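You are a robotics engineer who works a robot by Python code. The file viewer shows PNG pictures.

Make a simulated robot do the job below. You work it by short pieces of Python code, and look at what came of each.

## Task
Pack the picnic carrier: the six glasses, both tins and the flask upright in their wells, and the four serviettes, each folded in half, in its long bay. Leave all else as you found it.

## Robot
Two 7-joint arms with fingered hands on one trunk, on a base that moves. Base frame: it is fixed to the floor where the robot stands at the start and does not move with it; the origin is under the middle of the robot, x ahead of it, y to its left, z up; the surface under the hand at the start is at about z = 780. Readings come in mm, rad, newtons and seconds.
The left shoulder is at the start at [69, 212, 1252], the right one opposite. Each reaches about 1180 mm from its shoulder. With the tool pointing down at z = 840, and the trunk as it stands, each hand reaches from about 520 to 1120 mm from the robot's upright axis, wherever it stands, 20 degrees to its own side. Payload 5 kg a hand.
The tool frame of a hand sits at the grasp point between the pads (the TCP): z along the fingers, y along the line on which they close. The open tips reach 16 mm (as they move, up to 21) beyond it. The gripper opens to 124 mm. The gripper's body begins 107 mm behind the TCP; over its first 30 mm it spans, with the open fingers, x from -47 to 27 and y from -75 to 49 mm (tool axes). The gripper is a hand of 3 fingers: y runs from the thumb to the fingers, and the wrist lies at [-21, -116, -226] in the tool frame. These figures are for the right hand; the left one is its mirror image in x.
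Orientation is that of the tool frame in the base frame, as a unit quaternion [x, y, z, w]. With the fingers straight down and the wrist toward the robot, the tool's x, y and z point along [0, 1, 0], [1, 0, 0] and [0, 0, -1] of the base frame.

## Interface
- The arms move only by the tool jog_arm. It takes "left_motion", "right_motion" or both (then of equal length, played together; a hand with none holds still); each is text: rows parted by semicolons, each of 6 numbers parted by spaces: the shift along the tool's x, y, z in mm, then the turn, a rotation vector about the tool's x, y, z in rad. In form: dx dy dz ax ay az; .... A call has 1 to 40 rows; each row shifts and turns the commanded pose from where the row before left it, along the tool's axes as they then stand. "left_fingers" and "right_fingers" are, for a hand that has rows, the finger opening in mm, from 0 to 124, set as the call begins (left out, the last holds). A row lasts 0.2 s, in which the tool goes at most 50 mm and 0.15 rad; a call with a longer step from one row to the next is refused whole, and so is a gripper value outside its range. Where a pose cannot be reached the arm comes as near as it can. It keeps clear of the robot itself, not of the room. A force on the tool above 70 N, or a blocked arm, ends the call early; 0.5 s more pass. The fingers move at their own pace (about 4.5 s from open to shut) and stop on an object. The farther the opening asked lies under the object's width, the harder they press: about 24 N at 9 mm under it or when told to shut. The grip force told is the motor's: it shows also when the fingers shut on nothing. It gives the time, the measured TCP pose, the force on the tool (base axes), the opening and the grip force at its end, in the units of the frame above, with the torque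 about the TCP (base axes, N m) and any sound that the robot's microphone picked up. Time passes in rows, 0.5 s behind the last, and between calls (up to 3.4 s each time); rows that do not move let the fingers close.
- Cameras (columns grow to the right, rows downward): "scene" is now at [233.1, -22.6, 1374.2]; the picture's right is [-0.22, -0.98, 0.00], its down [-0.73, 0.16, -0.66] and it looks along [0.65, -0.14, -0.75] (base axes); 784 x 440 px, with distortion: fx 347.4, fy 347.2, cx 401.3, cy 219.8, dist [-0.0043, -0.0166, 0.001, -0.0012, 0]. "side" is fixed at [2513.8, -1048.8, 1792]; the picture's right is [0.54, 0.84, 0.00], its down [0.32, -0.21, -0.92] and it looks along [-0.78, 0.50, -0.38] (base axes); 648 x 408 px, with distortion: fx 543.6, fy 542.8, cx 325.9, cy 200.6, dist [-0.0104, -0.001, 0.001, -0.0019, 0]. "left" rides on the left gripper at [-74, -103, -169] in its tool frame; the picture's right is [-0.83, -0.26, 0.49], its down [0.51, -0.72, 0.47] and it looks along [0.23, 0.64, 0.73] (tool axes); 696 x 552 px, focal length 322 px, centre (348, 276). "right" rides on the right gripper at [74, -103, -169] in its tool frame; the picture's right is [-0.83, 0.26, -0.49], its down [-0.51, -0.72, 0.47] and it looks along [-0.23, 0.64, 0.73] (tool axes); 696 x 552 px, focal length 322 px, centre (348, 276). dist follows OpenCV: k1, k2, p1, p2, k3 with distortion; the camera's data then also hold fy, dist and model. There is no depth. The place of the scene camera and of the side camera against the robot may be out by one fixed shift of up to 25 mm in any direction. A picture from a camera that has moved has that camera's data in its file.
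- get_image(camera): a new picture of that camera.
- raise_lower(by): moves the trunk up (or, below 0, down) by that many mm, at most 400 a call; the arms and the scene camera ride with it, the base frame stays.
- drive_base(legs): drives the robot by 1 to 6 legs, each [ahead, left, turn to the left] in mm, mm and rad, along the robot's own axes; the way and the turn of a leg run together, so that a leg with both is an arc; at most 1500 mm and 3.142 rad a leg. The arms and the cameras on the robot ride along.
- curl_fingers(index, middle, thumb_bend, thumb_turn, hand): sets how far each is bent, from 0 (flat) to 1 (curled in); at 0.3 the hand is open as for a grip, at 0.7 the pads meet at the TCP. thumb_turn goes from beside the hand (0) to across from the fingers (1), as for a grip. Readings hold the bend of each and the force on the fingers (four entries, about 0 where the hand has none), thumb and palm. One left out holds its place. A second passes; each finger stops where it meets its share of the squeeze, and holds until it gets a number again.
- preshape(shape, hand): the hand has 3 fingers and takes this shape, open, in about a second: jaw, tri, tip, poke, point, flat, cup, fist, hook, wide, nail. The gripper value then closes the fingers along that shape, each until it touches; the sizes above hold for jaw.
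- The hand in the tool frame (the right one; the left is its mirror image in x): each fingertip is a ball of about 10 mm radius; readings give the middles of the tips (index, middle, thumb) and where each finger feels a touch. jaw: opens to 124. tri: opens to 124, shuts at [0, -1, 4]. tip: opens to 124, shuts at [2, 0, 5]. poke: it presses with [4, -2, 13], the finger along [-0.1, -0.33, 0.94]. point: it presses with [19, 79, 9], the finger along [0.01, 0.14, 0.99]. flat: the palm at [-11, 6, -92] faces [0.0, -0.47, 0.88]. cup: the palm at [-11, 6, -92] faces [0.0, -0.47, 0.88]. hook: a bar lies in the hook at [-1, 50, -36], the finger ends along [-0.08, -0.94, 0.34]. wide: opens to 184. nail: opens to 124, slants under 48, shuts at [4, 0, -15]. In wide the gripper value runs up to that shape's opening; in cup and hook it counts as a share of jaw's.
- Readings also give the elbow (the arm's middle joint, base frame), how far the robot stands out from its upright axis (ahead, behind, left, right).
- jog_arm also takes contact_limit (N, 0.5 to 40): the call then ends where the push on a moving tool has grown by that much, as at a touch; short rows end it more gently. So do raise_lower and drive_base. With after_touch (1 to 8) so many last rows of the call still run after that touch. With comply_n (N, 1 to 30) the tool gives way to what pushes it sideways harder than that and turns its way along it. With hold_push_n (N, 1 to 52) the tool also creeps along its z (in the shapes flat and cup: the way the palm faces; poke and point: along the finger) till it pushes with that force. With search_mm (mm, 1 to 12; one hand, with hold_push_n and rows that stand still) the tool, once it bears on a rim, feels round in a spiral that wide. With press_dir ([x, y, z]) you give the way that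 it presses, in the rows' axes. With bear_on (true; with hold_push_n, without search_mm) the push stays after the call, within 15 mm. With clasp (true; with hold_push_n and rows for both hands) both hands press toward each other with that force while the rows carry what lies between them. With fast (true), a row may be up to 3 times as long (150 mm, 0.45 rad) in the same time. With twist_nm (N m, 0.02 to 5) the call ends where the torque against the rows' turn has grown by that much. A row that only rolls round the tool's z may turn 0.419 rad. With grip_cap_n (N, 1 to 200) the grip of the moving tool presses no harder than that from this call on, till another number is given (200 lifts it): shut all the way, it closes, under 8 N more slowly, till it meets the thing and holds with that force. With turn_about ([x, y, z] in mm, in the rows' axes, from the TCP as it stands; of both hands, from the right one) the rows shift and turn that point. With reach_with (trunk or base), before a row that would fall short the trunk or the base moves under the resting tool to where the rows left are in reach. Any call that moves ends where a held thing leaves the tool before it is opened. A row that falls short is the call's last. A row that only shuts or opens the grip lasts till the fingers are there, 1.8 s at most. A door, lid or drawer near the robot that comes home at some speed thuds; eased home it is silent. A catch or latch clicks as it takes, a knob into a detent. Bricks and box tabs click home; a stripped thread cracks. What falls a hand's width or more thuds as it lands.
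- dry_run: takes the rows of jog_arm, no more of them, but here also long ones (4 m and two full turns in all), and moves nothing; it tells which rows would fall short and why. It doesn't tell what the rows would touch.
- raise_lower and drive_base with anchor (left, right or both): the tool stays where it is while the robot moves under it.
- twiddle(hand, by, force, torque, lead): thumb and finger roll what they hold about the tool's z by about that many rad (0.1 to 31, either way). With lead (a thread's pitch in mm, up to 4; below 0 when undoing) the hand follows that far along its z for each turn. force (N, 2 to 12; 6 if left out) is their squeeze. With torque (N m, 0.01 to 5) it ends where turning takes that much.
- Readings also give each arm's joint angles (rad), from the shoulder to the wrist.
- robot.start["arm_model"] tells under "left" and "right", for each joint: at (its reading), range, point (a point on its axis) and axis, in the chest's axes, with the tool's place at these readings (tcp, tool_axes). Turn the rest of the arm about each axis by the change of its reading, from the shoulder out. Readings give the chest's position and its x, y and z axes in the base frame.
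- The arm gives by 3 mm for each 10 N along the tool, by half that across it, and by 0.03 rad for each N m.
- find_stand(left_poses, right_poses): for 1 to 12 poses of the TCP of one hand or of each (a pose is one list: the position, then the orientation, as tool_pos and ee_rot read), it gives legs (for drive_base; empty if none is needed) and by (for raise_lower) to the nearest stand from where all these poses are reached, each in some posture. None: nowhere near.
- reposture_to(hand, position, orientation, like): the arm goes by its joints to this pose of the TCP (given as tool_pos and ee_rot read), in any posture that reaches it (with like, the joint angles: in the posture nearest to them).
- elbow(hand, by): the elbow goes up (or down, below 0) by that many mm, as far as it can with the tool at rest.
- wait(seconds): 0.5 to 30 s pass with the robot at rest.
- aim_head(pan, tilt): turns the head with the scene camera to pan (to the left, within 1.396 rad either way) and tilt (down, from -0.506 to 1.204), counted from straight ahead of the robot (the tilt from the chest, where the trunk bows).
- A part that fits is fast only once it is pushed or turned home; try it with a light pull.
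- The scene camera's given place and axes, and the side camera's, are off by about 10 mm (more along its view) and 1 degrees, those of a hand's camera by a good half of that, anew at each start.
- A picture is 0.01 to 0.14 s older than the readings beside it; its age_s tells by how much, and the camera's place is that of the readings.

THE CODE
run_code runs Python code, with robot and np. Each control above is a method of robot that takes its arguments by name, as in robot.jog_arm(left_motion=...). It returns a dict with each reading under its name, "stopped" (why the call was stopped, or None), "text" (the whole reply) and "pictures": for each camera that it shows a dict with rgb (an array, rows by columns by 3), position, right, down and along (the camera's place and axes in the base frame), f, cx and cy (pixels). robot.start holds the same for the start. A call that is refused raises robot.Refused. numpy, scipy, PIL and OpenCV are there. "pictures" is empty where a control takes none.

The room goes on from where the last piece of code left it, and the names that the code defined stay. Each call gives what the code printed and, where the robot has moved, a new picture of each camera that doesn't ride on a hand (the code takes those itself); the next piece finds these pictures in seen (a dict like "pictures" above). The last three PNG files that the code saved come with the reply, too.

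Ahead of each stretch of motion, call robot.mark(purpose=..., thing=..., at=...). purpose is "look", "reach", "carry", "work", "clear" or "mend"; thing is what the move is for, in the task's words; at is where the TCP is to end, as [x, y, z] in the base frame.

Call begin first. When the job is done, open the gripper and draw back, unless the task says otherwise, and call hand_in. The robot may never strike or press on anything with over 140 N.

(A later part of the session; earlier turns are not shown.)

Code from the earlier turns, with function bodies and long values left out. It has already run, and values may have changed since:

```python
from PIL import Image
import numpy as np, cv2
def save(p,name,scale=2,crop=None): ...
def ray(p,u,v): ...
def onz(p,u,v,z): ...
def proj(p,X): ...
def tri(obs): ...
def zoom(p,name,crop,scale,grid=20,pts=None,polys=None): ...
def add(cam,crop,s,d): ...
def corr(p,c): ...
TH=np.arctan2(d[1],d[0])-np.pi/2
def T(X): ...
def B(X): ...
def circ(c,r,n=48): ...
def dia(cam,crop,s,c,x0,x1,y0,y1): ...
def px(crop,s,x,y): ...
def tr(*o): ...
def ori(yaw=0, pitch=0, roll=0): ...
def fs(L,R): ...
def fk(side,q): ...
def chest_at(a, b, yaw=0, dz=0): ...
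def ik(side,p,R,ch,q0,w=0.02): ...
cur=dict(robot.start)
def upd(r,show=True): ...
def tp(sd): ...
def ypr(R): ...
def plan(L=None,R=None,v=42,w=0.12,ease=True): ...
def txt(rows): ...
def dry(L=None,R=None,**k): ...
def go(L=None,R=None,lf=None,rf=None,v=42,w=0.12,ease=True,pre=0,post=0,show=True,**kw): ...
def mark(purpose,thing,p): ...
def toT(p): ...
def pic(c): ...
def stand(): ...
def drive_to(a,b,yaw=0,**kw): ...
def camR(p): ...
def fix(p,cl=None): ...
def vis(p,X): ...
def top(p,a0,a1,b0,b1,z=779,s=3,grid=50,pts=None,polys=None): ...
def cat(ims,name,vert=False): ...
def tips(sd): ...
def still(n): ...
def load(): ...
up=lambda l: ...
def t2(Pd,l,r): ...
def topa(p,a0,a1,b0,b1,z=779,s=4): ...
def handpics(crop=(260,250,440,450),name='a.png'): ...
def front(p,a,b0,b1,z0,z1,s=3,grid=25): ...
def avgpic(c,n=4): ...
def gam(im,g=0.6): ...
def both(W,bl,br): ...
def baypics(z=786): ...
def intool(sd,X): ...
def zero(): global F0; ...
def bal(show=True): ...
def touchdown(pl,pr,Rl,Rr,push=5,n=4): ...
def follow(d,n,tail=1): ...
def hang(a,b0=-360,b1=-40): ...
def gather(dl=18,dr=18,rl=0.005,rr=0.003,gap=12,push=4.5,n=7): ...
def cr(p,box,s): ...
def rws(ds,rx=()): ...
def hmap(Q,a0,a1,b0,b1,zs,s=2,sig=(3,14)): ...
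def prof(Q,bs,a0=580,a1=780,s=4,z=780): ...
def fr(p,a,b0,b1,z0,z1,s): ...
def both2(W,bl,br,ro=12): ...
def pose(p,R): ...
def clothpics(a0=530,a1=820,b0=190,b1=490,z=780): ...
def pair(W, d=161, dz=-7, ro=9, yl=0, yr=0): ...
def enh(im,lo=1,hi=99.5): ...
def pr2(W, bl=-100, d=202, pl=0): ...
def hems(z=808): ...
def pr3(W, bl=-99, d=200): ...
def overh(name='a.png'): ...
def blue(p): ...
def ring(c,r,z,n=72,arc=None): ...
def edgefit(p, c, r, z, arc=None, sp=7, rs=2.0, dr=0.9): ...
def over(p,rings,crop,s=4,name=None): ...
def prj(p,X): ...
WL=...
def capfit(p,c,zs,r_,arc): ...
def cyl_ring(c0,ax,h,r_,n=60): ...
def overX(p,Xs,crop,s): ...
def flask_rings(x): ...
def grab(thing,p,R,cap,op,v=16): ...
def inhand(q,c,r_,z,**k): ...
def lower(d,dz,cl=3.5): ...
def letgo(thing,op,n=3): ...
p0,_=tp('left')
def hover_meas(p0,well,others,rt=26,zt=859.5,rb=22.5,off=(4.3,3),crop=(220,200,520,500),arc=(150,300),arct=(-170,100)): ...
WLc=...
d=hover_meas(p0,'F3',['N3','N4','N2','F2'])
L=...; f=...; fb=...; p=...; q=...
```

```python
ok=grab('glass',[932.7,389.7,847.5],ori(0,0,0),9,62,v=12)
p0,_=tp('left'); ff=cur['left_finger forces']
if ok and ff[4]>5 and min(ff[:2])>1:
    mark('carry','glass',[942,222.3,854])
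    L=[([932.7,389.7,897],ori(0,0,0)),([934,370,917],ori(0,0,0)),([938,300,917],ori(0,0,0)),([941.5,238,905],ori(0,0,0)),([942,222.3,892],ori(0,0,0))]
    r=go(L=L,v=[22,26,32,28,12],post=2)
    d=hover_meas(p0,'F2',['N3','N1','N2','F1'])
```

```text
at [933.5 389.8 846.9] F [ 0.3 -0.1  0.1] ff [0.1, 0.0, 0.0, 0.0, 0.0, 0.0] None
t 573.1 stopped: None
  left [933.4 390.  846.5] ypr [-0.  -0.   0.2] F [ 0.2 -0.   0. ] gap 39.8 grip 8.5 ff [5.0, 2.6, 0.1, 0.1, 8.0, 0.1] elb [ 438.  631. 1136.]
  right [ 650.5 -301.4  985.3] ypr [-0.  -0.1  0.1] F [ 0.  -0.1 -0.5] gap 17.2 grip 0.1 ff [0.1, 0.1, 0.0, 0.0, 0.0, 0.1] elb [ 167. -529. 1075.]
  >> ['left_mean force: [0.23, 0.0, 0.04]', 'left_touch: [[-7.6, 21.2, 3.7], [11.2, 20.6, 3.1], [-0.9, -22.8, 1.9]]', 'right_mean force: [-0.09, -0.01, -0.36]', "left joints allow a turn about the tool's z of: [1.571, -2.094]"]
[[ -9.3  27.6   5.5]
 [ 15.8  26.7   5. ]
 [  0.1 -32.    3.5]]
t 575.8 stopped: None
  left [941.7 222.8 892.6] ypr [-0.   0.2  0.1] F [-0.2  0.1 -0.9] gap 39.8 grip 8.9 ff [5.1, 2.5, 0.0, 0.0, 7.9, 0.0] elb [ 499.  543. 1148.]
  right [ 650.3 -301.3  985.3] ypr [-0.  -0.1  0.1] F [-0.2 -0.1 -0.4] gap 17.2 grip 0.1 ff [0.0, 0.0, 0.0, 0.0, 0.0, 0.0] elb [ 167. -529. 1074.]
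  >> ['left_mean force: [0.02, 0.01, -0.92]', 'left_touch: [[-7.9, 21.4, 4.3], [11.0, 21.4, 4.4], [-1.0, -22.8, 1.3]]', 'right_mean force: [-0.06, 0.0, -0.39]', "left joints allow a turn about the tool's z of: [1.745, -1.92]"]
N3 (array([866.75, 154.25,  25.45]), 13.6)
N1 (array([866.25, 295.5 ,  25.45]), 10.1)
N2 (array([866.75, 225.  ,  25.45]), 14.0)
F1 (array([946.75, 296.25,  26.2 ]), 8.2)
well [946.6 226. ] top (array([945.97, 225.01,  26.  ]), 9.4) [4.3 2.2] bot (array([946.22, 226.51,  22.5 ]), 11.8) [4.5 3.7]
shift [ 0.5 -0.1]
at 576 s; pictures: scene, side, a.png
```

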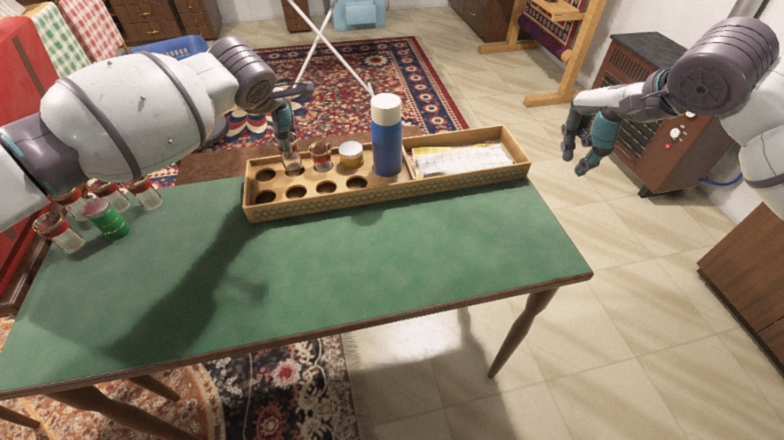

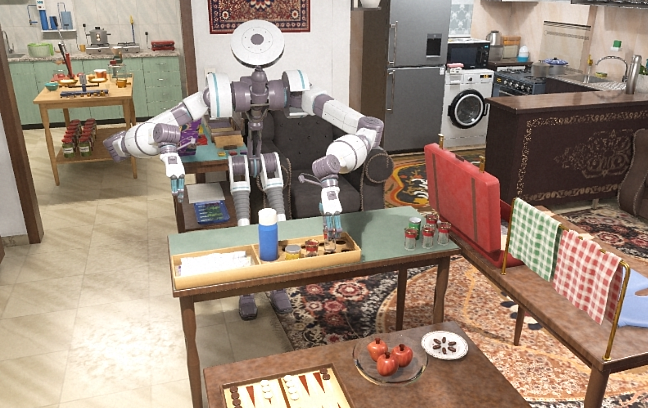

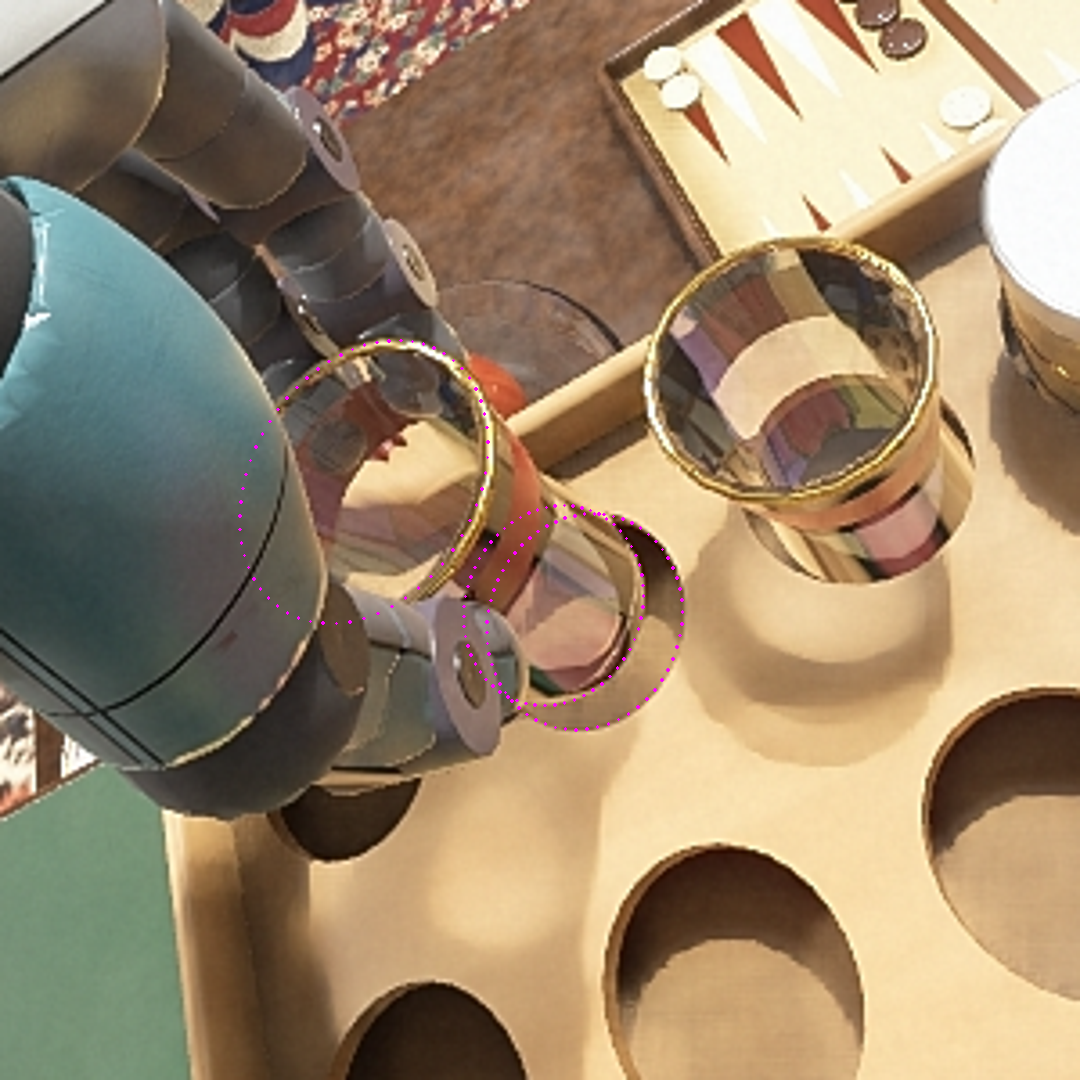

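```python
def seat_and_next(d,p0,thing,op,nxt,L_,lf,dz=44):
    r=lower(d,dz,cl=3)
    p,R_=tp('left'); h=p[2]-p0[2]; print('height over pick-up',round(h,1))
    if h<9.5 and letgo(thing,op):
        p,R_=tp('left'); mark('reach',nxt,L_[-1][0])
        r=go(L=[(p+[0,0,36],R_)]+L_,v=[18]+[34]+[42]*(len(L_)-2)+[22],lf=lf,post=2)
        return not r['stopped']
    return False
def look_glass(c,others=(),crop=(120,150,560,540)):
    q=fix(avgpic('left',3)); rs=[]
    f=edgefit(q,c,26,859.5,sp=5,rs=0.5); print('rim',f)
    fb=edgefit(q,c,22.5,779.5,sp=5,rs=0,arc=(150,300)); print('foot',fb)
    rs=[(f[0][:2],f[0][2],859.5),(f[0][:2],22.5,779)]
    for c2,r2,z2 in others:
        g=edgefit(q,c2,r2,z2,sp=6,rs=0.5); print('other',c2,g); rs.append((g[0][:2],g[0][2],z2))
    over(q,rs,crop,2.8,'a.png'); return f[0][:2]
if seat_and_next(d,p0,'glass',60,'glass',[([940,290,905],ori(0,0,0)),([934,510,903],ori(0,0,0)),([933.3,562.5,889],ori(0,0,0))],68):
    c=look_glass((937.5,565.7),[((858,622),24,863)])
```

```text
t 578.3 stopped: stopped in row 9 (left hand): the force on the tool changed by as much as was asked; the commanded pose now lies on the row's line, as far along as the tool got
  left [942.9 222.5 853.1] ypr [-0.   0.2  0.1] F [ 0.4  0.  -0.2] gap 39.8 grip 9.1 ff [5.3, 2.8, 0.0, 0.0, 8.3, 0.1] elb [ 497.  537. 1131.]
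  right [ 650.6 -301.4  985.2] ypr [-0.  -0.1  0.1] F [-0.1 -0.1 -0.2] gap 17.2 grip 0.0 ff [0.1, 0.1, 0.1, 0.0, 0.1, 0.0] elb [ 167. -529. 1074.]
  >> ['left_touch: [[-8.3, 21.7, 4.0], [10.6, 21.1, 3.9], [-1.4, -23.4, 1.7]]', "left joints allow a turn about the tool's z of: [1.745, -1.745]", "stopped in row 9 (left hand): the force on the tool changed by as much as was asked; the commanded pose now lies on the row's line, as far along as the tool got"]
sank 39.5
height over pick-up 6.6
open 57.7 [0.0, 0.1, 0.1, 0.0, 0.1, 0.0] [0.3, 0.0, -0.1] [[-9.0, 38.8, 5.1], [16.3, 39.9, 4.8], [0.2, -40.8, 3.0]] None
t 583.2 stopped: None
  left [932.7 562.5 887.9] ypr [-0.  -0.3 -0.2] F [ 0.  -0.1  0.2] gap 65.5 grip 0.0 ff [0.0, 0.1, 0.0, 0.1, 0.0, 0.0] elb [ 390.  688. 1164.]
  right [ 650.3 -301.5  985.3] ypr [-0.  -0.1  0.1] F [ 0.1  0.  -0.6] gap 17.2 grip 0.2 ff [0.1, 0.0, 0.1, 0.0, 0.1, 0.0] elb [ 167. -529. 1074.]
  >> ['left_mean force: [0.14, 0.06, 0.0]', 'right_mean force: [0.0, 0.05, -0.47]', "left joints allow a turn about the tool's z of: [1.222, -2.094]"]
rim (array([934.75, 566.2 ,  27.25]), 10.1)
foot (array([935.  , 566.95,  22.5 ]), 13.1)
other (858, 622) (array([855.5 , 621.5 ,  23.75]), 7.8)
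at 583 s; pictures: scene, side, a.png
```

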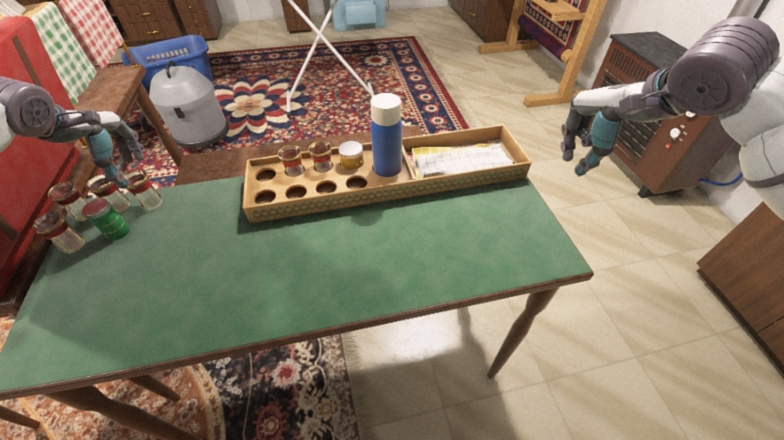

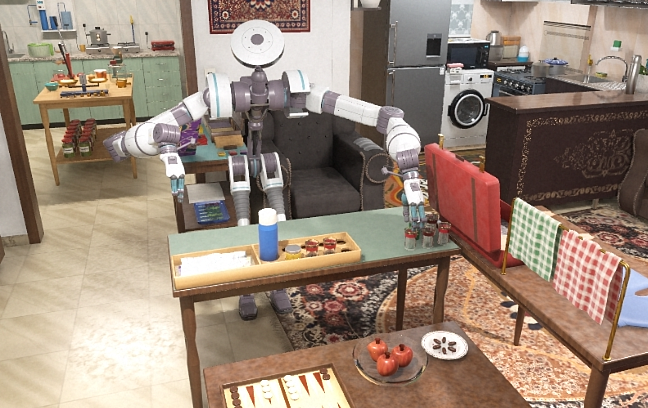

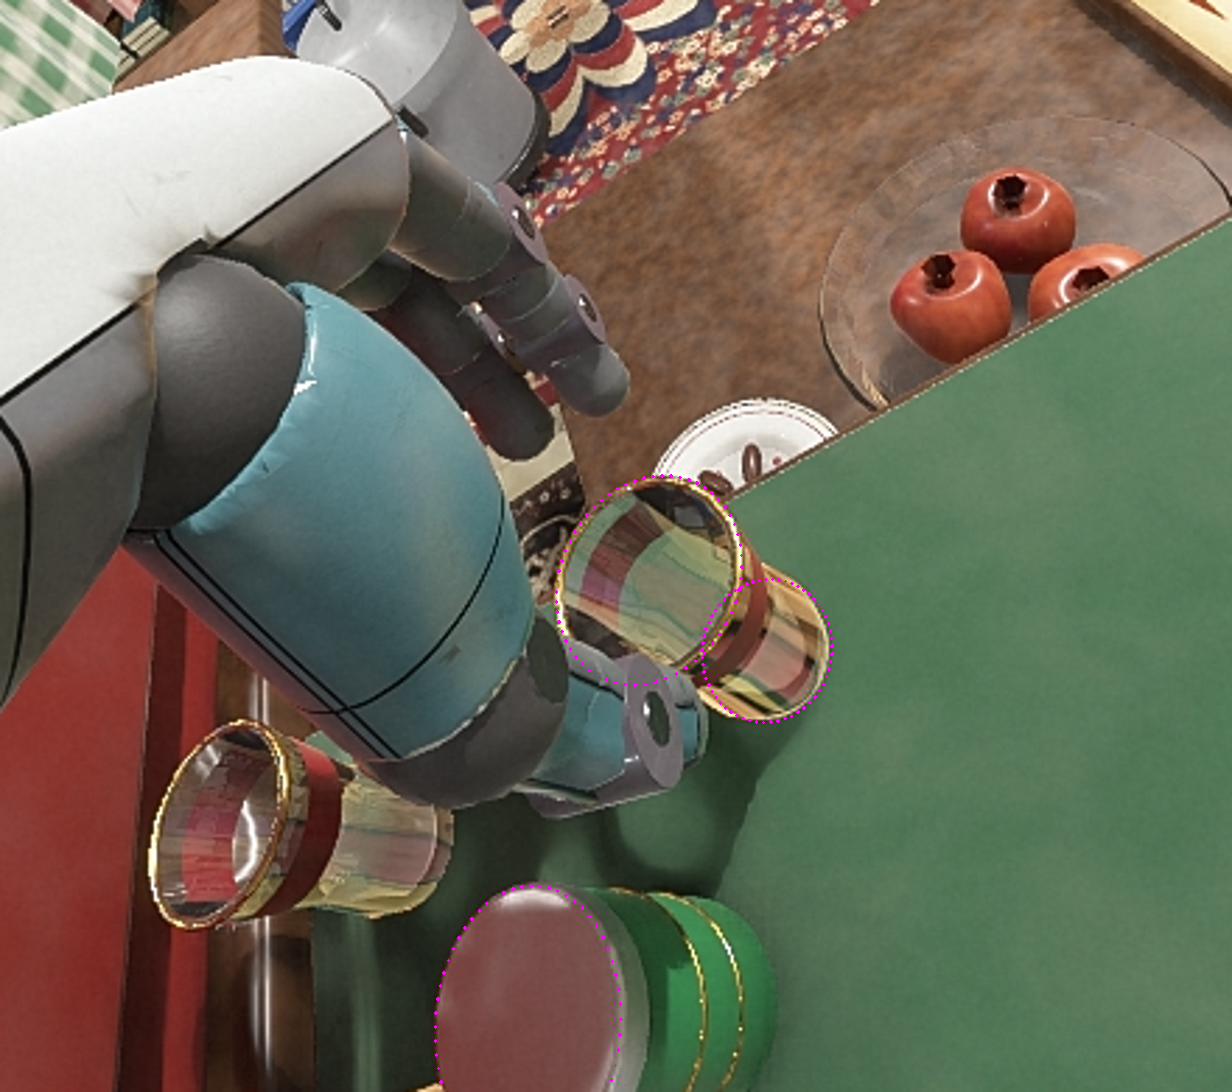

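```python
ok=grab('glass',[930.4,563,847.5],ori(0,0,0),9,62,v=12)
p0,_=tp('left'); ff=cur['left_finger forces']
if ok and ff[4]>5 and min(ff[:2])>1:
    mark('carry','glass',[941.3,293,854])
    L=[([930.4,560,875],ori(0,0,0)),([932,520,908],ori(0,0,0)),([938,400,920],ori(0,0,0)),([941,312,914],ori(0,0,0)),([941.3,294,903],ori(0,0,0)),([941.3,293,892],ori(0,0,0))]
    r=go(L=L,v=[20,30,38,32,18,11],post=2)
    d=hover_meas(p0,'F1',['N3','N1','N2'])
```

```text
at [930.4 562.3 846.9] F [ 0.3 -0.1  0. ] ff [0.0, 0.1, 0.0, 0.0, 0.0, 0.1] None
t 586.7 stopped: None
  left [930.3 562.7 847.3] ypr [-0.   0.3 -0.2] F [ 0.3 -0.1  0.3] gap 38.2 grip 5.9 ff [3.4, 2.8, 0.1, 0.0, 6.4, 0.0] elb [ 389.  684. 1146.]
  right [ 650.4 -301.4  985.3] ypr [-0.  -0.1  0.1] F [-0.   0.1 -0.5] gap 17.2 grip 0.0 ff [0.1, 0.1, 0.0, 0.0, 0.1, 0.0] elb [ 167. -529. 1074.]
  >> ['left_mean force: [0.3, -0.01, 0.29]', 'left_touch: [[-7.0, 20.1, 4.0], [11.8, 20.5, 4.1], [-0.7, -25.3, 1.9]]', 'right_mean force: [0.04, -0.04, -0.51]', "left joints allow a turn about the tool's z of: [1.222, -2.094]"]
[[ -9.1  26.6   4.9]
 [ 14.2  27.1   5.8]
 [  0.2 -34.1   4. ]]
t 589.8 stopped: None
  left [942.4 293.  890.5] ypr [ 0.1 -0.1  0.5] F [ 0.4  0.1 -0.6] gap 38.2 grip 9.0 ff [5.4, 3.6, 0.1, 0.0, 9.4, 0.1] elb [ 477.  582. 1152.]
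  right [ 650.4 -301.4  985.2] ypr [-0.  -0.1  0.1] F [-0.2 -0.1 -0.5] gap 17.2 grip 0.1 ff [0.0, 0.0, 0.0, 0.0, 0.1, 0.0] elb [ 167. -529. 1074.]
  >> ['left_mean force: [0.16, -0.01, -0.67]', 'left_touch: [[-5.4, 19.9, 3.3], [12.4, 20.2, 4.0], [0.3, -24.8, 2.1]]', 'right_mean force: [-0.19, 0.04, -0.51]', "left joints allow a turn about the tool's z of: [1.745, -2.094]"]
N3 (array([866.75, 153.5 ,  25.2 ]), 12.7)
N1 (array([864.75, 295.  ,  25.7 ]), 12.8)
N2 (array([865.5 , 224.25,  25.45]), 13.3)
well [944.6 296.4] top (array([945.45, 298.28,  26.  ]), 10.0) [3.1 5.2] bot (array([945.95, 297.03,  22.5 ]), 12.2) [3.6 4. ]
shift [-1.1 -1.1]
at 590 s; pictures: scene, side, a.png
```

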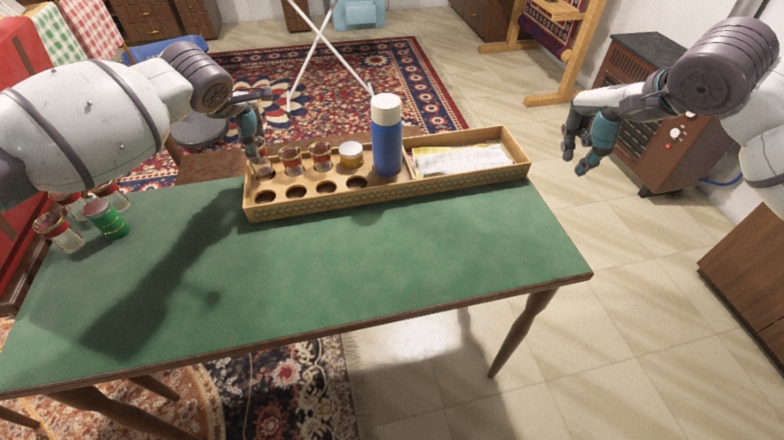

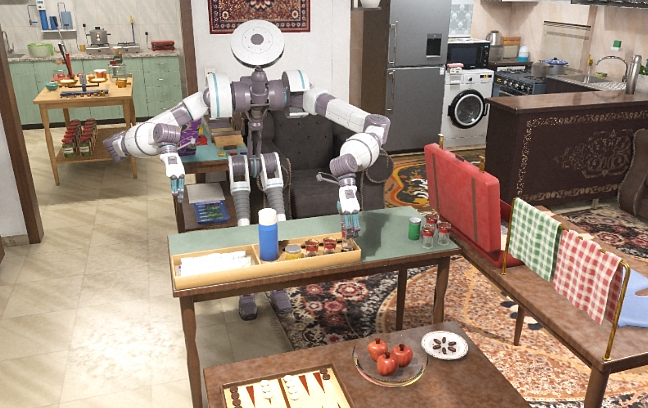

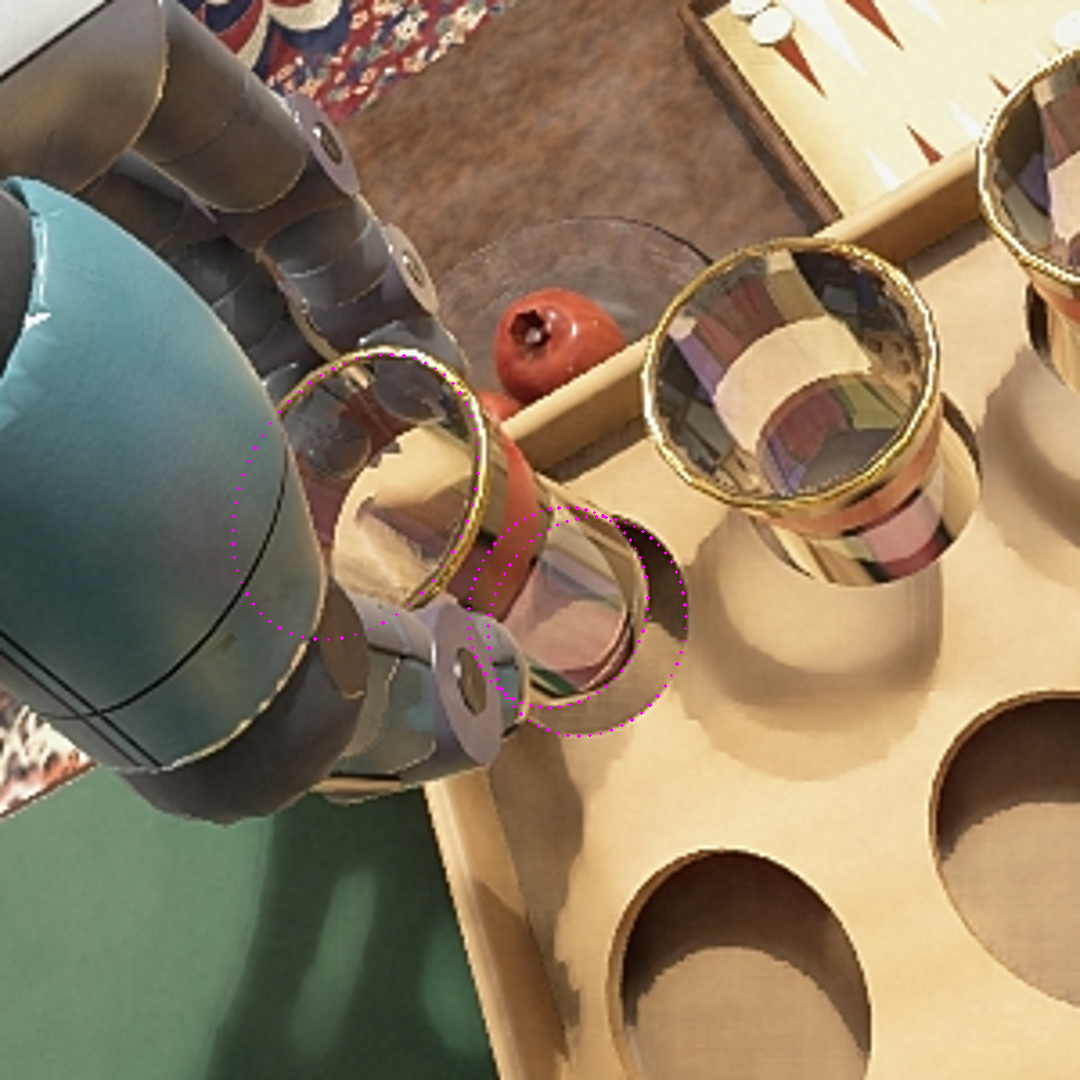

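```python
print(np.round(ori(25,0,0),2))
sg=1 if ori(25,0,0)[1,1]>0 else -1
RT=ori(25*sg,0,0)
tg=np.array([855.5,621.5,0])-4*RT[:,1]-3*RT[:,0]; print(tg)
if seat_and_next([-0.8,-0.7],p0,'glass',60,'green tin',[([925,350,907],ori(4*sg,0,0)),([862,575,908],ori(22*sg,0,0)),([tg[0]+1.5,tg[1]+1.5,895],RT)],64,dz=42):
    q=fix(avgpic('left',3))
    f=edgefit(q,(855.5,621.5),24,863,sp=6,rs=1); print(f)
    fb=edgefit(q,(855.5,621.5),23.7,779.5,sp=6,rs=0,arc=(175,320)); print(fb)
    g4=edgefit(q,(935,642),26,859.5,sp=6,rs=0.5); g6=edgefit(q,(836,709),26,859.5,sp=6,rs=0.5); print(g4,g6)
    over(q,[(f[0][:2],f[0][2],863),(f[0][:2],23.7,779),(g4[0][:2],26,859.5),(g6[0][:2],26,859.5)],(0,100,560,552),2.4,'a.png')
    s6=avgpic('side',3); cr(s6,(340,80,520,270),5).save('b.png')
```

```text
[[-0.42  0.91  0.  ]
 [ 0.91  0.42  0.  ]
 [ 0.    0.   -1.  ]]
[853.143 617.091   0.   ]
t 592.1 stopped: None
  left [-386.2  907.3 -932.5] ypr [-49.8 179.9  -0.5] F [0.  0.1 0.9] gap 38.2 grip 8.9 ff [5.4, 3.5, 0.0, 0.0, 9.3, 0.0] elb [  137.   745. -1171.]
  right [-650.3  301.4 -985. ] ypr [-49.7 179.9  -0.1] F [0.3 0.  0.2] gap 17.2 grip 0.1 ff [0.1, 0.0, 0.0, 0.0, 0.0, 0.0] elb [ -511.  -214. -1075.]
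  >> ['left_touch: [[-5.5, 19.1, 3.6], [12.3, 19.4, 4.3], [0.0, -25.1, 2.0]]', "left joints allow a turn about the tool's z of: [1.745, -2.094]"]
sank 42.0
height over pick-up -1779.8
open 60.1 [0.0, 0.1, 0.0, 0.0, 0.0, 0.0] [0.1, 0.1, 0.0] [[-8.8, 38.4, 5.1], [16.9, 39.9, 4.7], [-0.5, -41.1, 3.0]] None
Traceback (most recent call last):
  File "code197", line 5, in <module>
    if seat_and_next([-0.8,-0.7],p0,'glass',60,'green tin',[([925,350,907],ori(4*sg,0,0)),([862,575,908],ori(22*sg,0,0)),([tg[0]+1.5,tg[1]+1.5,895],RT)],64,dz=42):
       ~~~~~~~~~~~~~^^^^^^^^^^^^^^^^^^^^^^^^^^^^^^^^^^^^^^^^^^^^^^^^^^^^^^^^^^^^^^^^^^^^^^^^^^^^^^^^^^^^^^^^^^^^^^^^^^^^^^^^^^^^^^^^^^^^^^^^^^^^^^^^^^^^^^^^^^^^^^
  File "code195", line 6, in seat_and_next
    r=go(L=[(p+[0,0,36],R_)]+L_,v=[18]+[34]+[42]*(len(L_)-2)+[22],lf=lf,post=2)
  File "code9", line 50, in go
    return upd(robot.jog_arm(**a,**kw),show)
               ~~~~~~~~~~~~~^^^^^^^^^^
Refused: motion must be text of numbers, spaces and semicolons
at 594 s; pictures: scene, side
```

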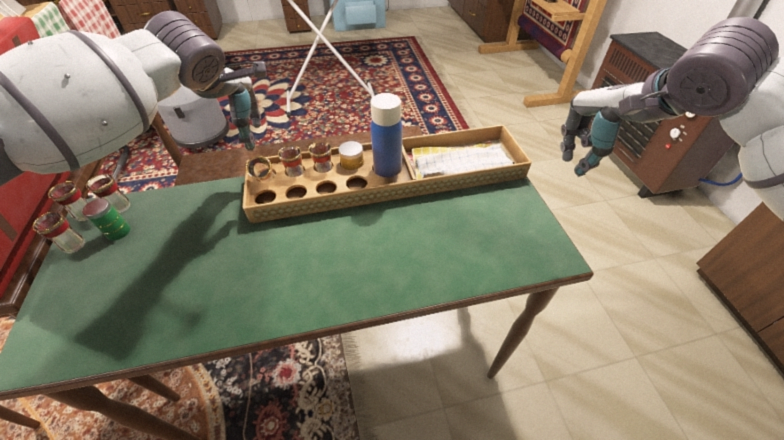

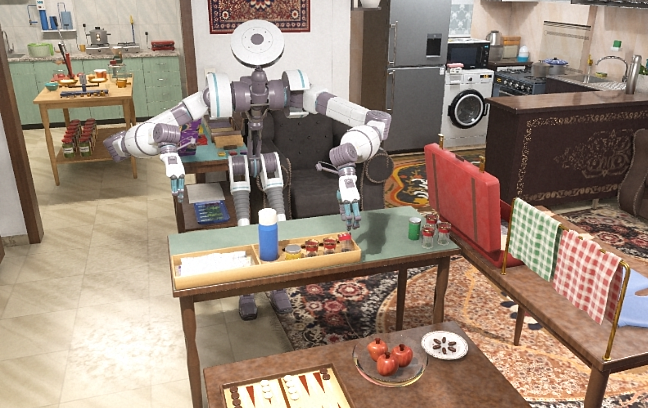

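```python
print(TH)
import dis
dis.dis(T); dis.dis(tp)
print(r['text'][-600:])
```

```text
-0.26640201923745477
  4           RESUME                   0
              LOAD_GLOBAL              0 (np)
              LOAD_ATTR                3 (array + NULL|self)
              LOAD_FAST                0 (X)
              LOAD_GLOBAL              4 (float)
              CALL                     2
              LOAD_GLOBAL              6 (RT)
              BINARY_OP                4 (@)
              RETURN_VALUE
 16           RESUME                   0
              LOAD_GLOBAL              1 (T + NULL)
              LOAD_GLOBAL              2 (cur)
              LOAD_FAST                0 (sd)
              LOAD_CONST               1 ('_tool_pos')
              BINARY_OP                0 (+)
              BINARY_SUBSCR
              CALL                     1
              LOAD_GLOBAL              4 (RT)
              LOAD_ATTR                0 (T)
              LOAD_GLOBAL              6 (Rot)
              LOAD_ATTR                9 (from_quat + NULL|self)
              LOAD_GLOBAL              2 (cur)
              LOAD_FAST                0 (sd)
              LOAD_CONST               2 ('_ee_rot')
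              BINARY_OP                0 (+)
              BINARY_SUBSCR
              CALL                     1
              LOAD_ATTR               11 (as_matrix + NULL|self)
              CALL                     0
              BINARY_OP                4 (@)
              BUILD_TUPLE              2
              RETURN_VALUE
0.64, 1.0]
right_finger forces: [0.0, 0.0, 0.0, 0.0, 0.1, 0.0]
right_fingertips: [[3.1, 18.6, 5.0], [-13.3, -3.8, -57.2], [0.2, -20.1, 4.2]]
right_joint angles: [0.749, 1.162, -0.15, 2.121, 0.96, -1.361, 0.569]
right_elbow: [22.1, -554.2, 1074.0]
left joints allow a turn about the tool's z of: [1.745, -2.094]
trunk travel left (down, up): [-444.0, 119.0]
robot x, y, heading: [41.7, 112.6, -0.268]
stands out: [1010.0, 260.0, 550.0, 740.0]
chest position: [91.3, 99.9, 1259.5]
chest axes: [[0.8646, -0.2394, -0.4418], [0.2669, 0.9637, 0.0], [0.4258, -0.118, 0.8971]]
head pan, tilt: [-0.218, 0.848]
at 594 s; pictures: none, as the robot has not moved
```

```python
RT=np.array([[np.cos(TH),-np.sin(TH),0],[np.sin(TH),np.cos(TH),0],[0,0,1.]])
print(stand(), tp('left'), tp('right')[0])
print([k for k in r.keys() if 'sound' in k.lower() or 'mic' in k.lower()],[ (k,v) for k,v in cur.items() if 'sound' in k.lower()])
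q=fix(avgpic('left',4)); Image.fromarray(q['rgb']).resize((1392,1104),Image.BICUBIC).save('a.png')
cr(q,(330,280,490,440),7).save('b.png')
sc=avgpic('scene',4); s6=avgpic('side',4)
cat([cr(sc,(225,120,325,220),8),cr(s6,(315,205,385,275),11.4)],'c.png')
```

```text
(array([ 10.586, 119.606]), np.float64(-0.001597980762545248)) (array([942.136, 291.719, 933.   ]), array([[-0.001,  1.   , -0.001],
       [ 1.   ,  0.001,  0.008],
       [ 0.008, -0.001, -1.   ]])) [ 650.393 -301.409  985.2  ]
[] []
at 594 s; pictures: a.png, b.png, c.png
```

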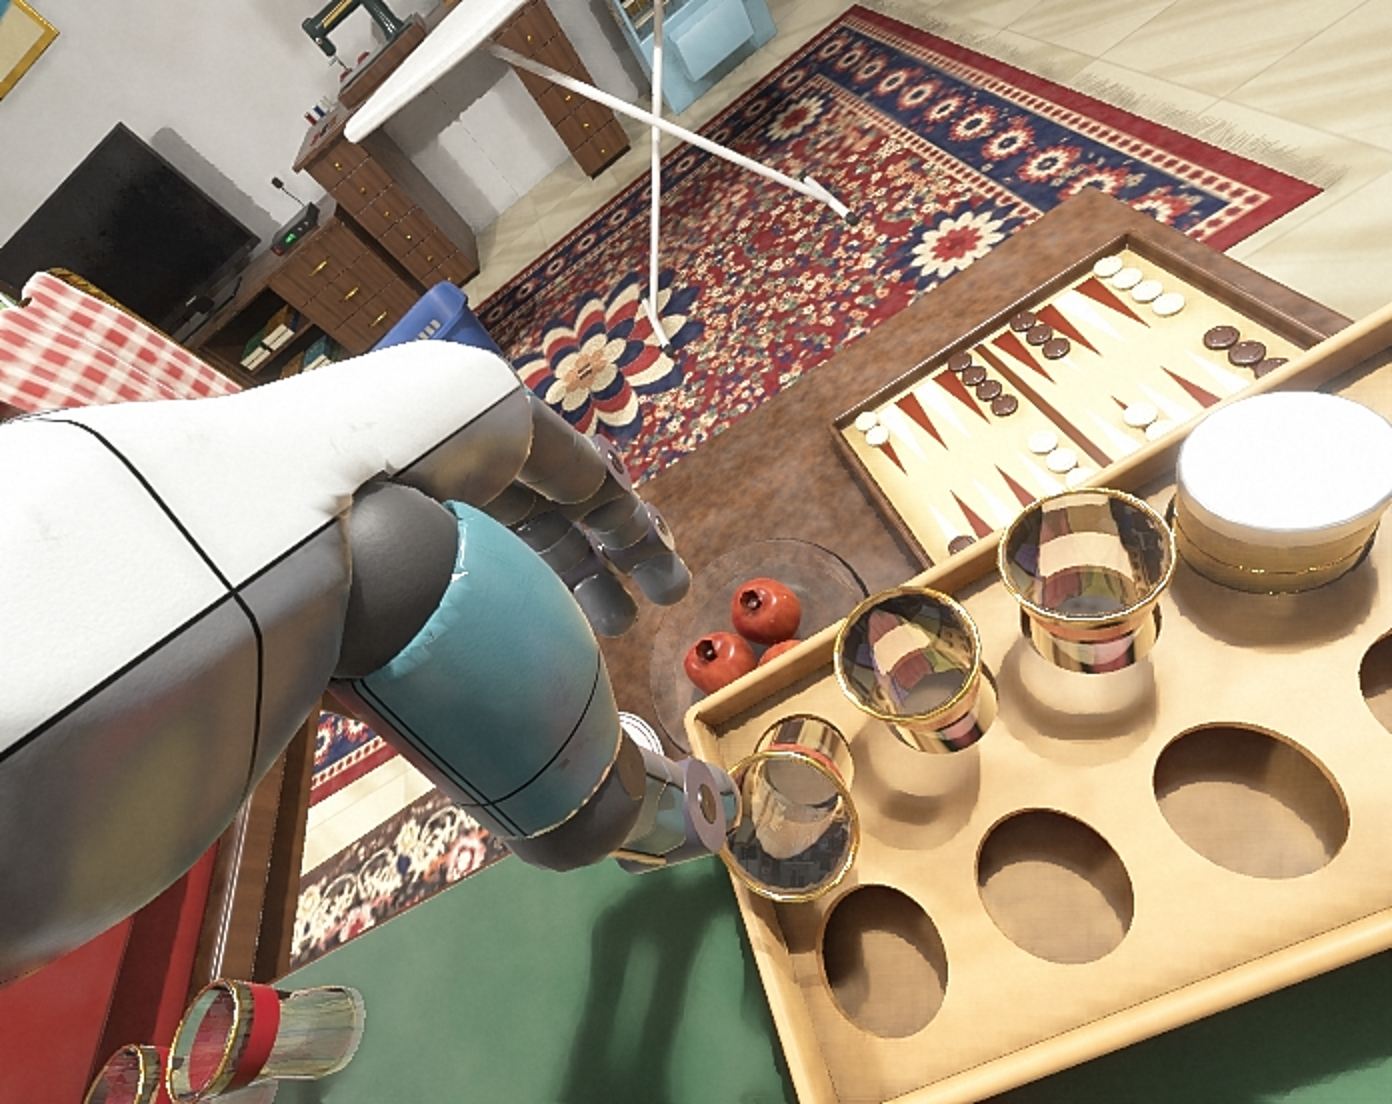

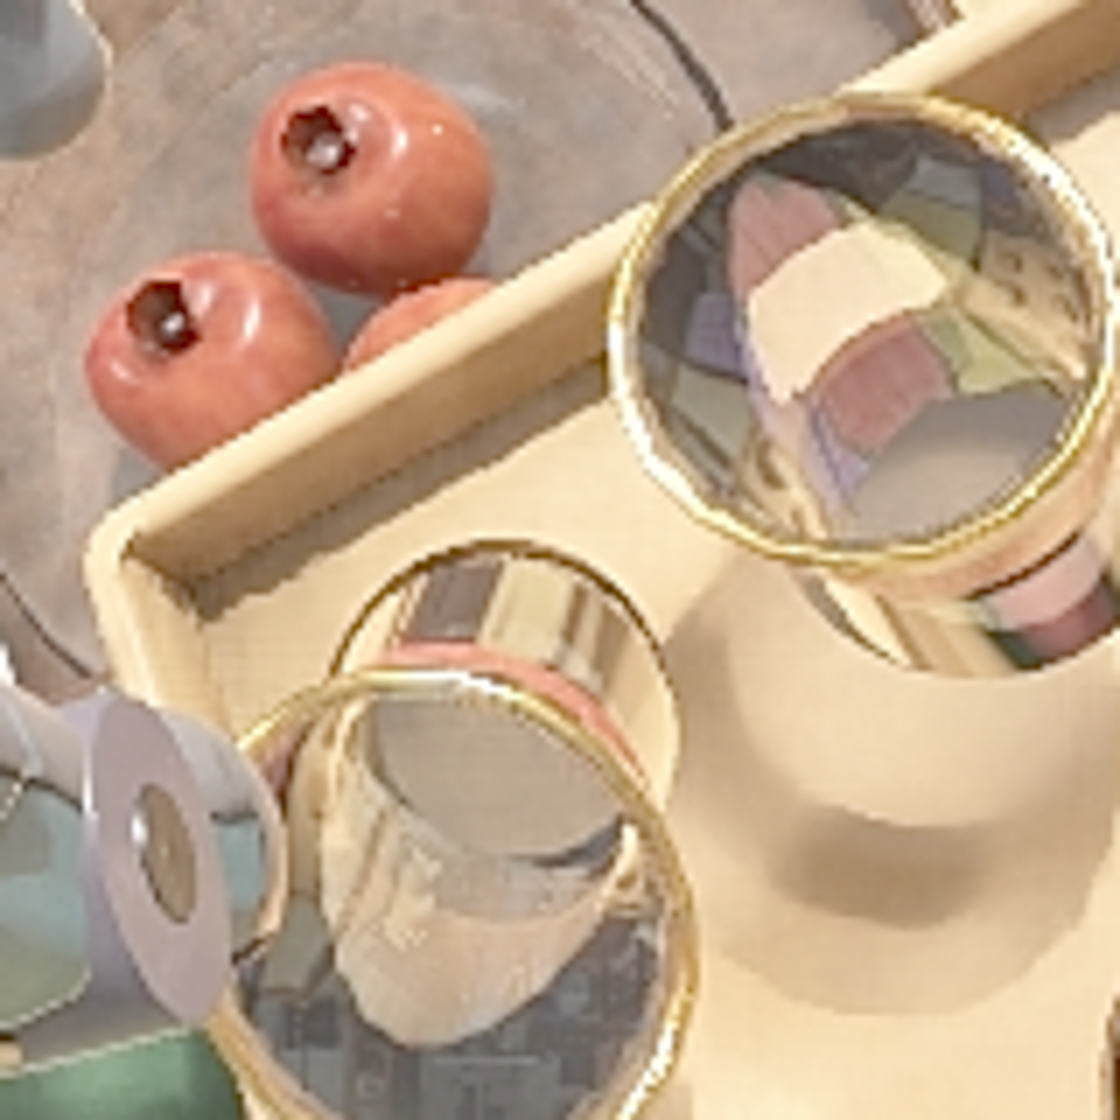

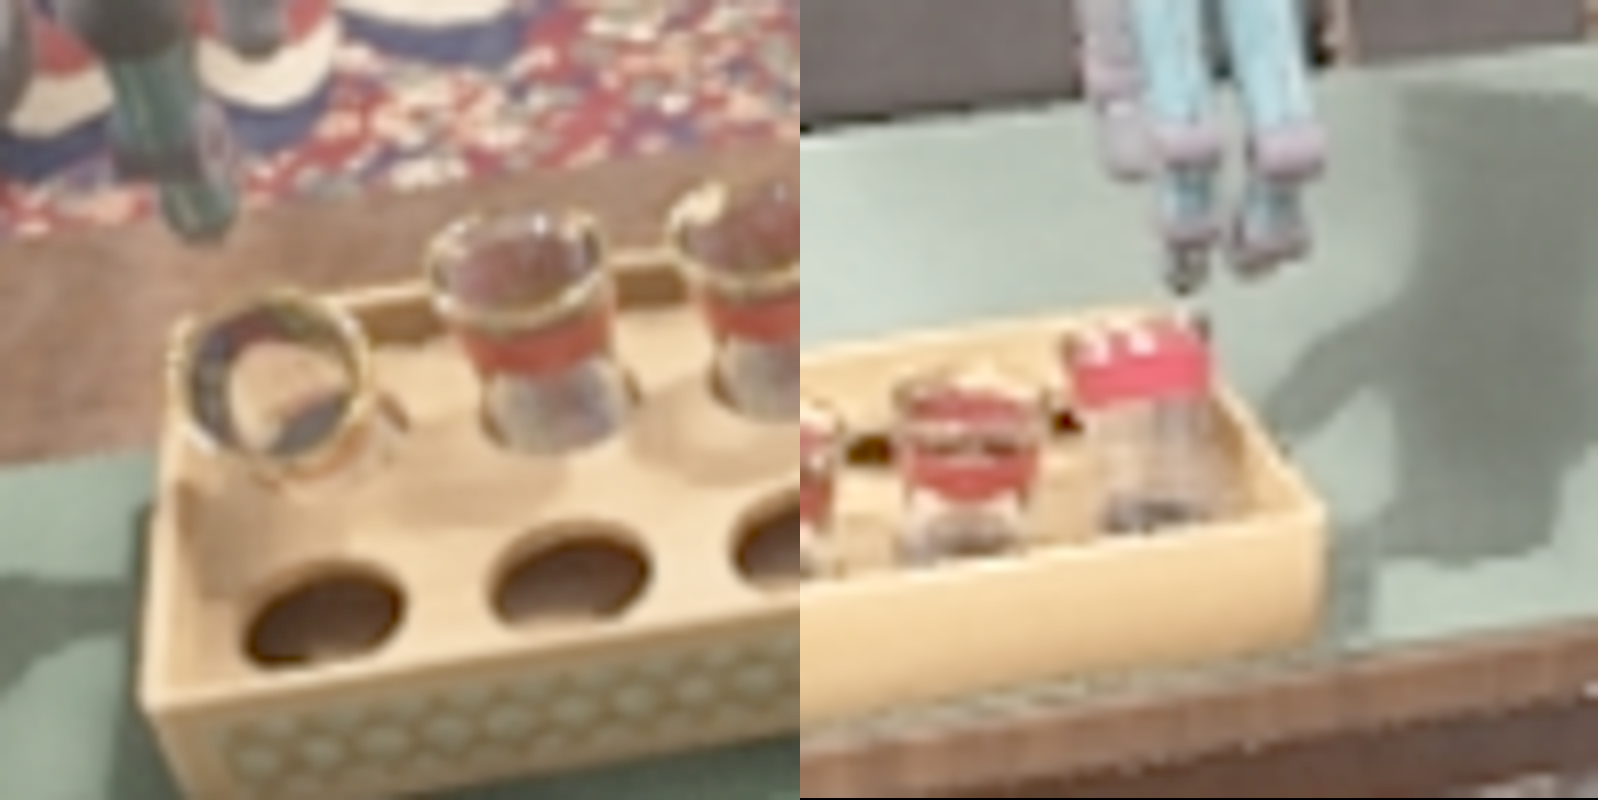

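```python
from scipy.optimize import least_squares
scf=fix(sc); s6f=fix(s6)
print(tri([(q,395.3,413.3),(scf,259.0,167.8)]))
cr(q,(340,350,450,465),9).save('a.png')
zoom(q,'a.png',(345,350,445,460),10,grid=10)
zoom(scf,'b.png',(238,148,285,190),22,grid=5)
```

```text
(array([905.24 , 290.195, 867.424]), [array([ 1.3, -0.5]), array([-0.5, -0. ])])
at 594 s; pictures: a.png, b.png
```

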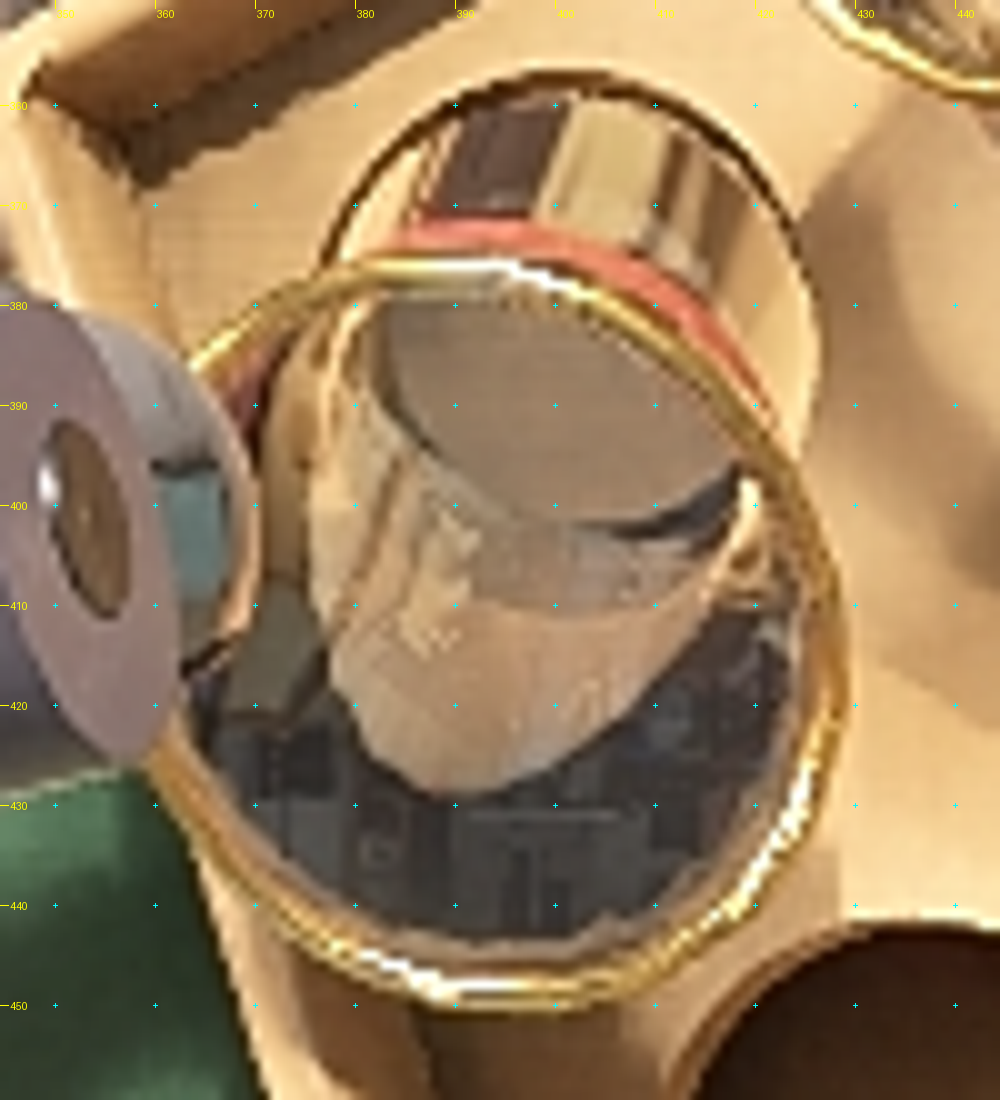

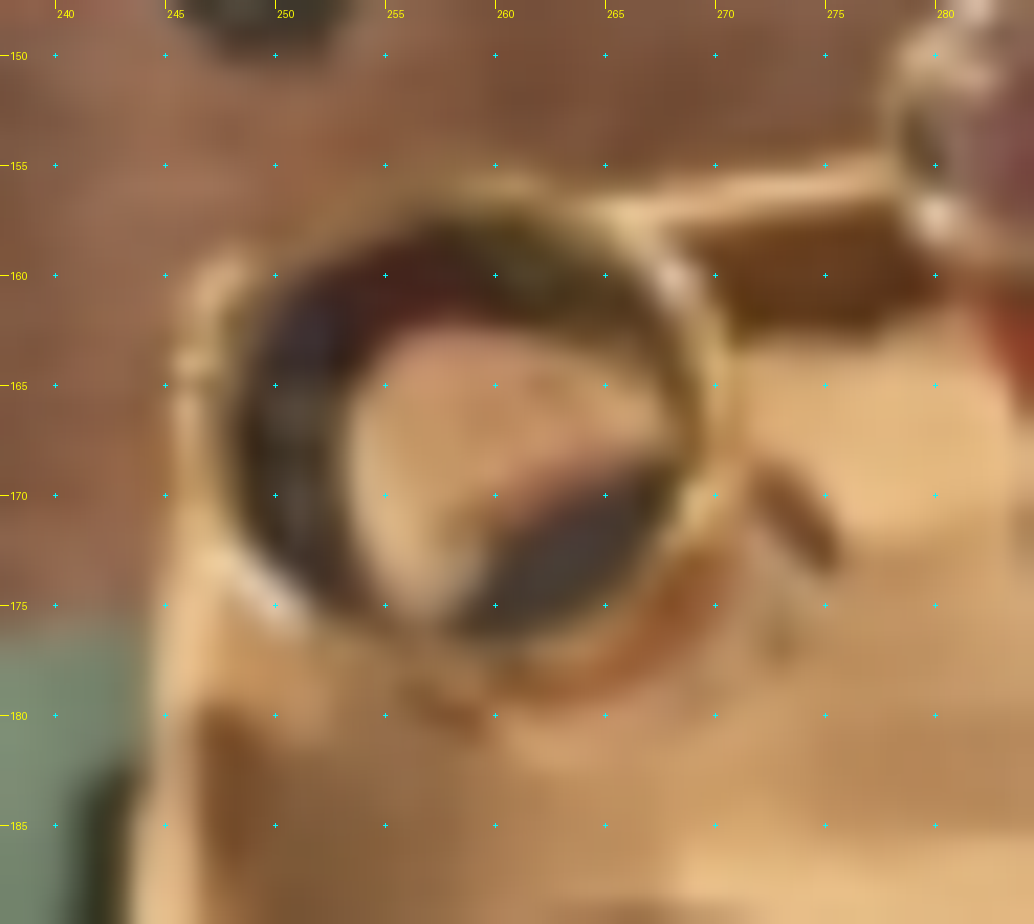

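```python
PL=np.array([(200,362),(300,290),(380,268),(500,270),(580,295),(660,342),(740,415),(800,500),(835,620),(838,700),(797,820),(735,908),(620,985),(500,998),(430,990),(340,952),(250,885),(170,780)])/10+[345,350]-0.5
PS=np.array([(480,195),(620,220),(675,280),(722,370),(700,500),(640,590),(520,660),(400,650),(280,605),(220,550),(200,400),(260,270),(370,215)])/22+[238,148]-0.5
def rimX(x,r_=26.4,h=0,n=720): return cyl_ring(np.array(x[:3]),np.array([x[3],x[4],1.]),h,r_,n)[0]
def res(x):
    X=rimX(x); o=[]
    for p_,P,w,off in [(q,PL,1,0),(scf,PS,0.7,x[5:7])]:
        U=prj(p_,X)+off; c=U.mean(0)
        for pt in P:
            i=np.argmin(np.linalg.norm(U-pt,axis=1)); t=U[(i+1)%len(U)]-U[i-1]; n=np.array([t[1],-t[0]]); n/=np.linalg.norm(n)
            o.append(w*n@(pt-U[i]))
    return np.r_[o,0.15*x[5:7]]
for x0 in ([905,292,867,-0.55,0,0,0],[910,298,865,-0.5,0.1,0,0]):
    s_=least_squares(res,x0,x_scale=[1,1,1,.02,.02,1,1],diff_step=1e-4); xg=s_.x
    ax=np.array([xg[3],xg[4],1]); ax/=np.linalg.norm(ax)
    print(np.round(xg,2),np.round(np.sqrt(np.mean(s_.fun**2)),2),'tilt',np.degrees(np.arccos(ax[2])).round(1),'foot',np.round(xg[:3]-81*ax,1))
print('F1',edgefit(q,(945.5,296.5),25.3,810,sp=4,rs=0,arc=(-110,70)),edgefit(q,(865,295.5),25.3,810,sp=4,rs=0), 'glassF2',edgefit(q,(946,226),26,866,sp=4,rs=0.5))
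rs=[rimX(xg,n=60),rimX(xg,22.5,-80,60),rimX(xg,24,-18,60),ring((946.5,226),26.4,866)]
cat([overX(q,rs,(340,280,500,460),5),overX(scf,rs,(238,135,310,200),13),overX(s6f,rs,(320,220,365,265),19)],'a.png')
```

```text
[907.55 294.36 866.55  -0.59   0.01   1.61  -0.9 ] 0.27 tilt 30.6 foot [948.7 293.9 796.8]
[907.55 294.36 866.55  -0.59   0.01   1.61  -0.9 ] 0.27 tilt 30.6 foot [948.7 293.9 796.8]
F1 (array([945.5, 296. ,  25.3]), 15.1) (array([865.25, 295.  ,  25.3 ]), 12.1) glassF2 (array([945.75, 225.25,  25.75]), 11.9)
at 594 s; pictures: none, as the robot has not moved
```

```python
axg=np.array([-0.508,0.009,0.861]); Rp=ori(0,30.6,0); print(np.round(Rp,2))
pgr=np.array([903.3,291.2,866.5])-12*axg
pre=pgr+42*axg; print(pgr,pre)
L=[([912,291.5,922],ori(0,14,0)),(pre,Rp)]
d_=dry(L=L)
if 'every row' in d_['text']:
    mark('mend','glass',pgr)
    r=go(L=L,v=18,w=0.1,lf=66,post=2)
    q2=fix(avgpic('left',3))
    overX(q2,[rimX(xg,n=60),rimX(xg,22.5,-80,60)],(240,240,480,480),4.5).save('a.png')
```

```text
[[ 0.    0.86  0.51]
 [ 1.    0.    0.  ]
 [ 0.    0.51 -0.86]]
[909.396 291.092 856.168] [888.06 291.47 892.33]
6 rows: every row is in reach
left fingertips at the last pose, as now bent (base frame): [[966.0, 29.0, 908.0], [973.0, 53.0, 908.0], [901.0, 56.0, 869.0]]
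t 595.9 stopped: None
  left [888.1 290.9 892.2] ypr [ 0.1 30.7 -0.1] F [ 0.  -0.1  0.1] gap 64.7 grip 0.1 ff [0.0, 0.0, 0.0, 0.0, 0.0, 0.1] elb [ 399.  654. 1092.]
  right [ 650.4 -301.5  985.2] ypr [-0.  -0.1  0.1] F [-0.  -0.3 -0.4] gap 17.2 grip 0.2 ff [0.0, 0.1, 0.0, 0.0, 0.1, 0.0] elb [ 167. -529. 1074.]
  >> ['left_mean force: [0.06, -0.16, 0.31]', 'right_mean force: [-0.14, -0.11, -0.53]', "left joints allow a turn about the tool's z of: [1.222, -2.094]"]
at 596 s; pictures: scene, side, a.png
```

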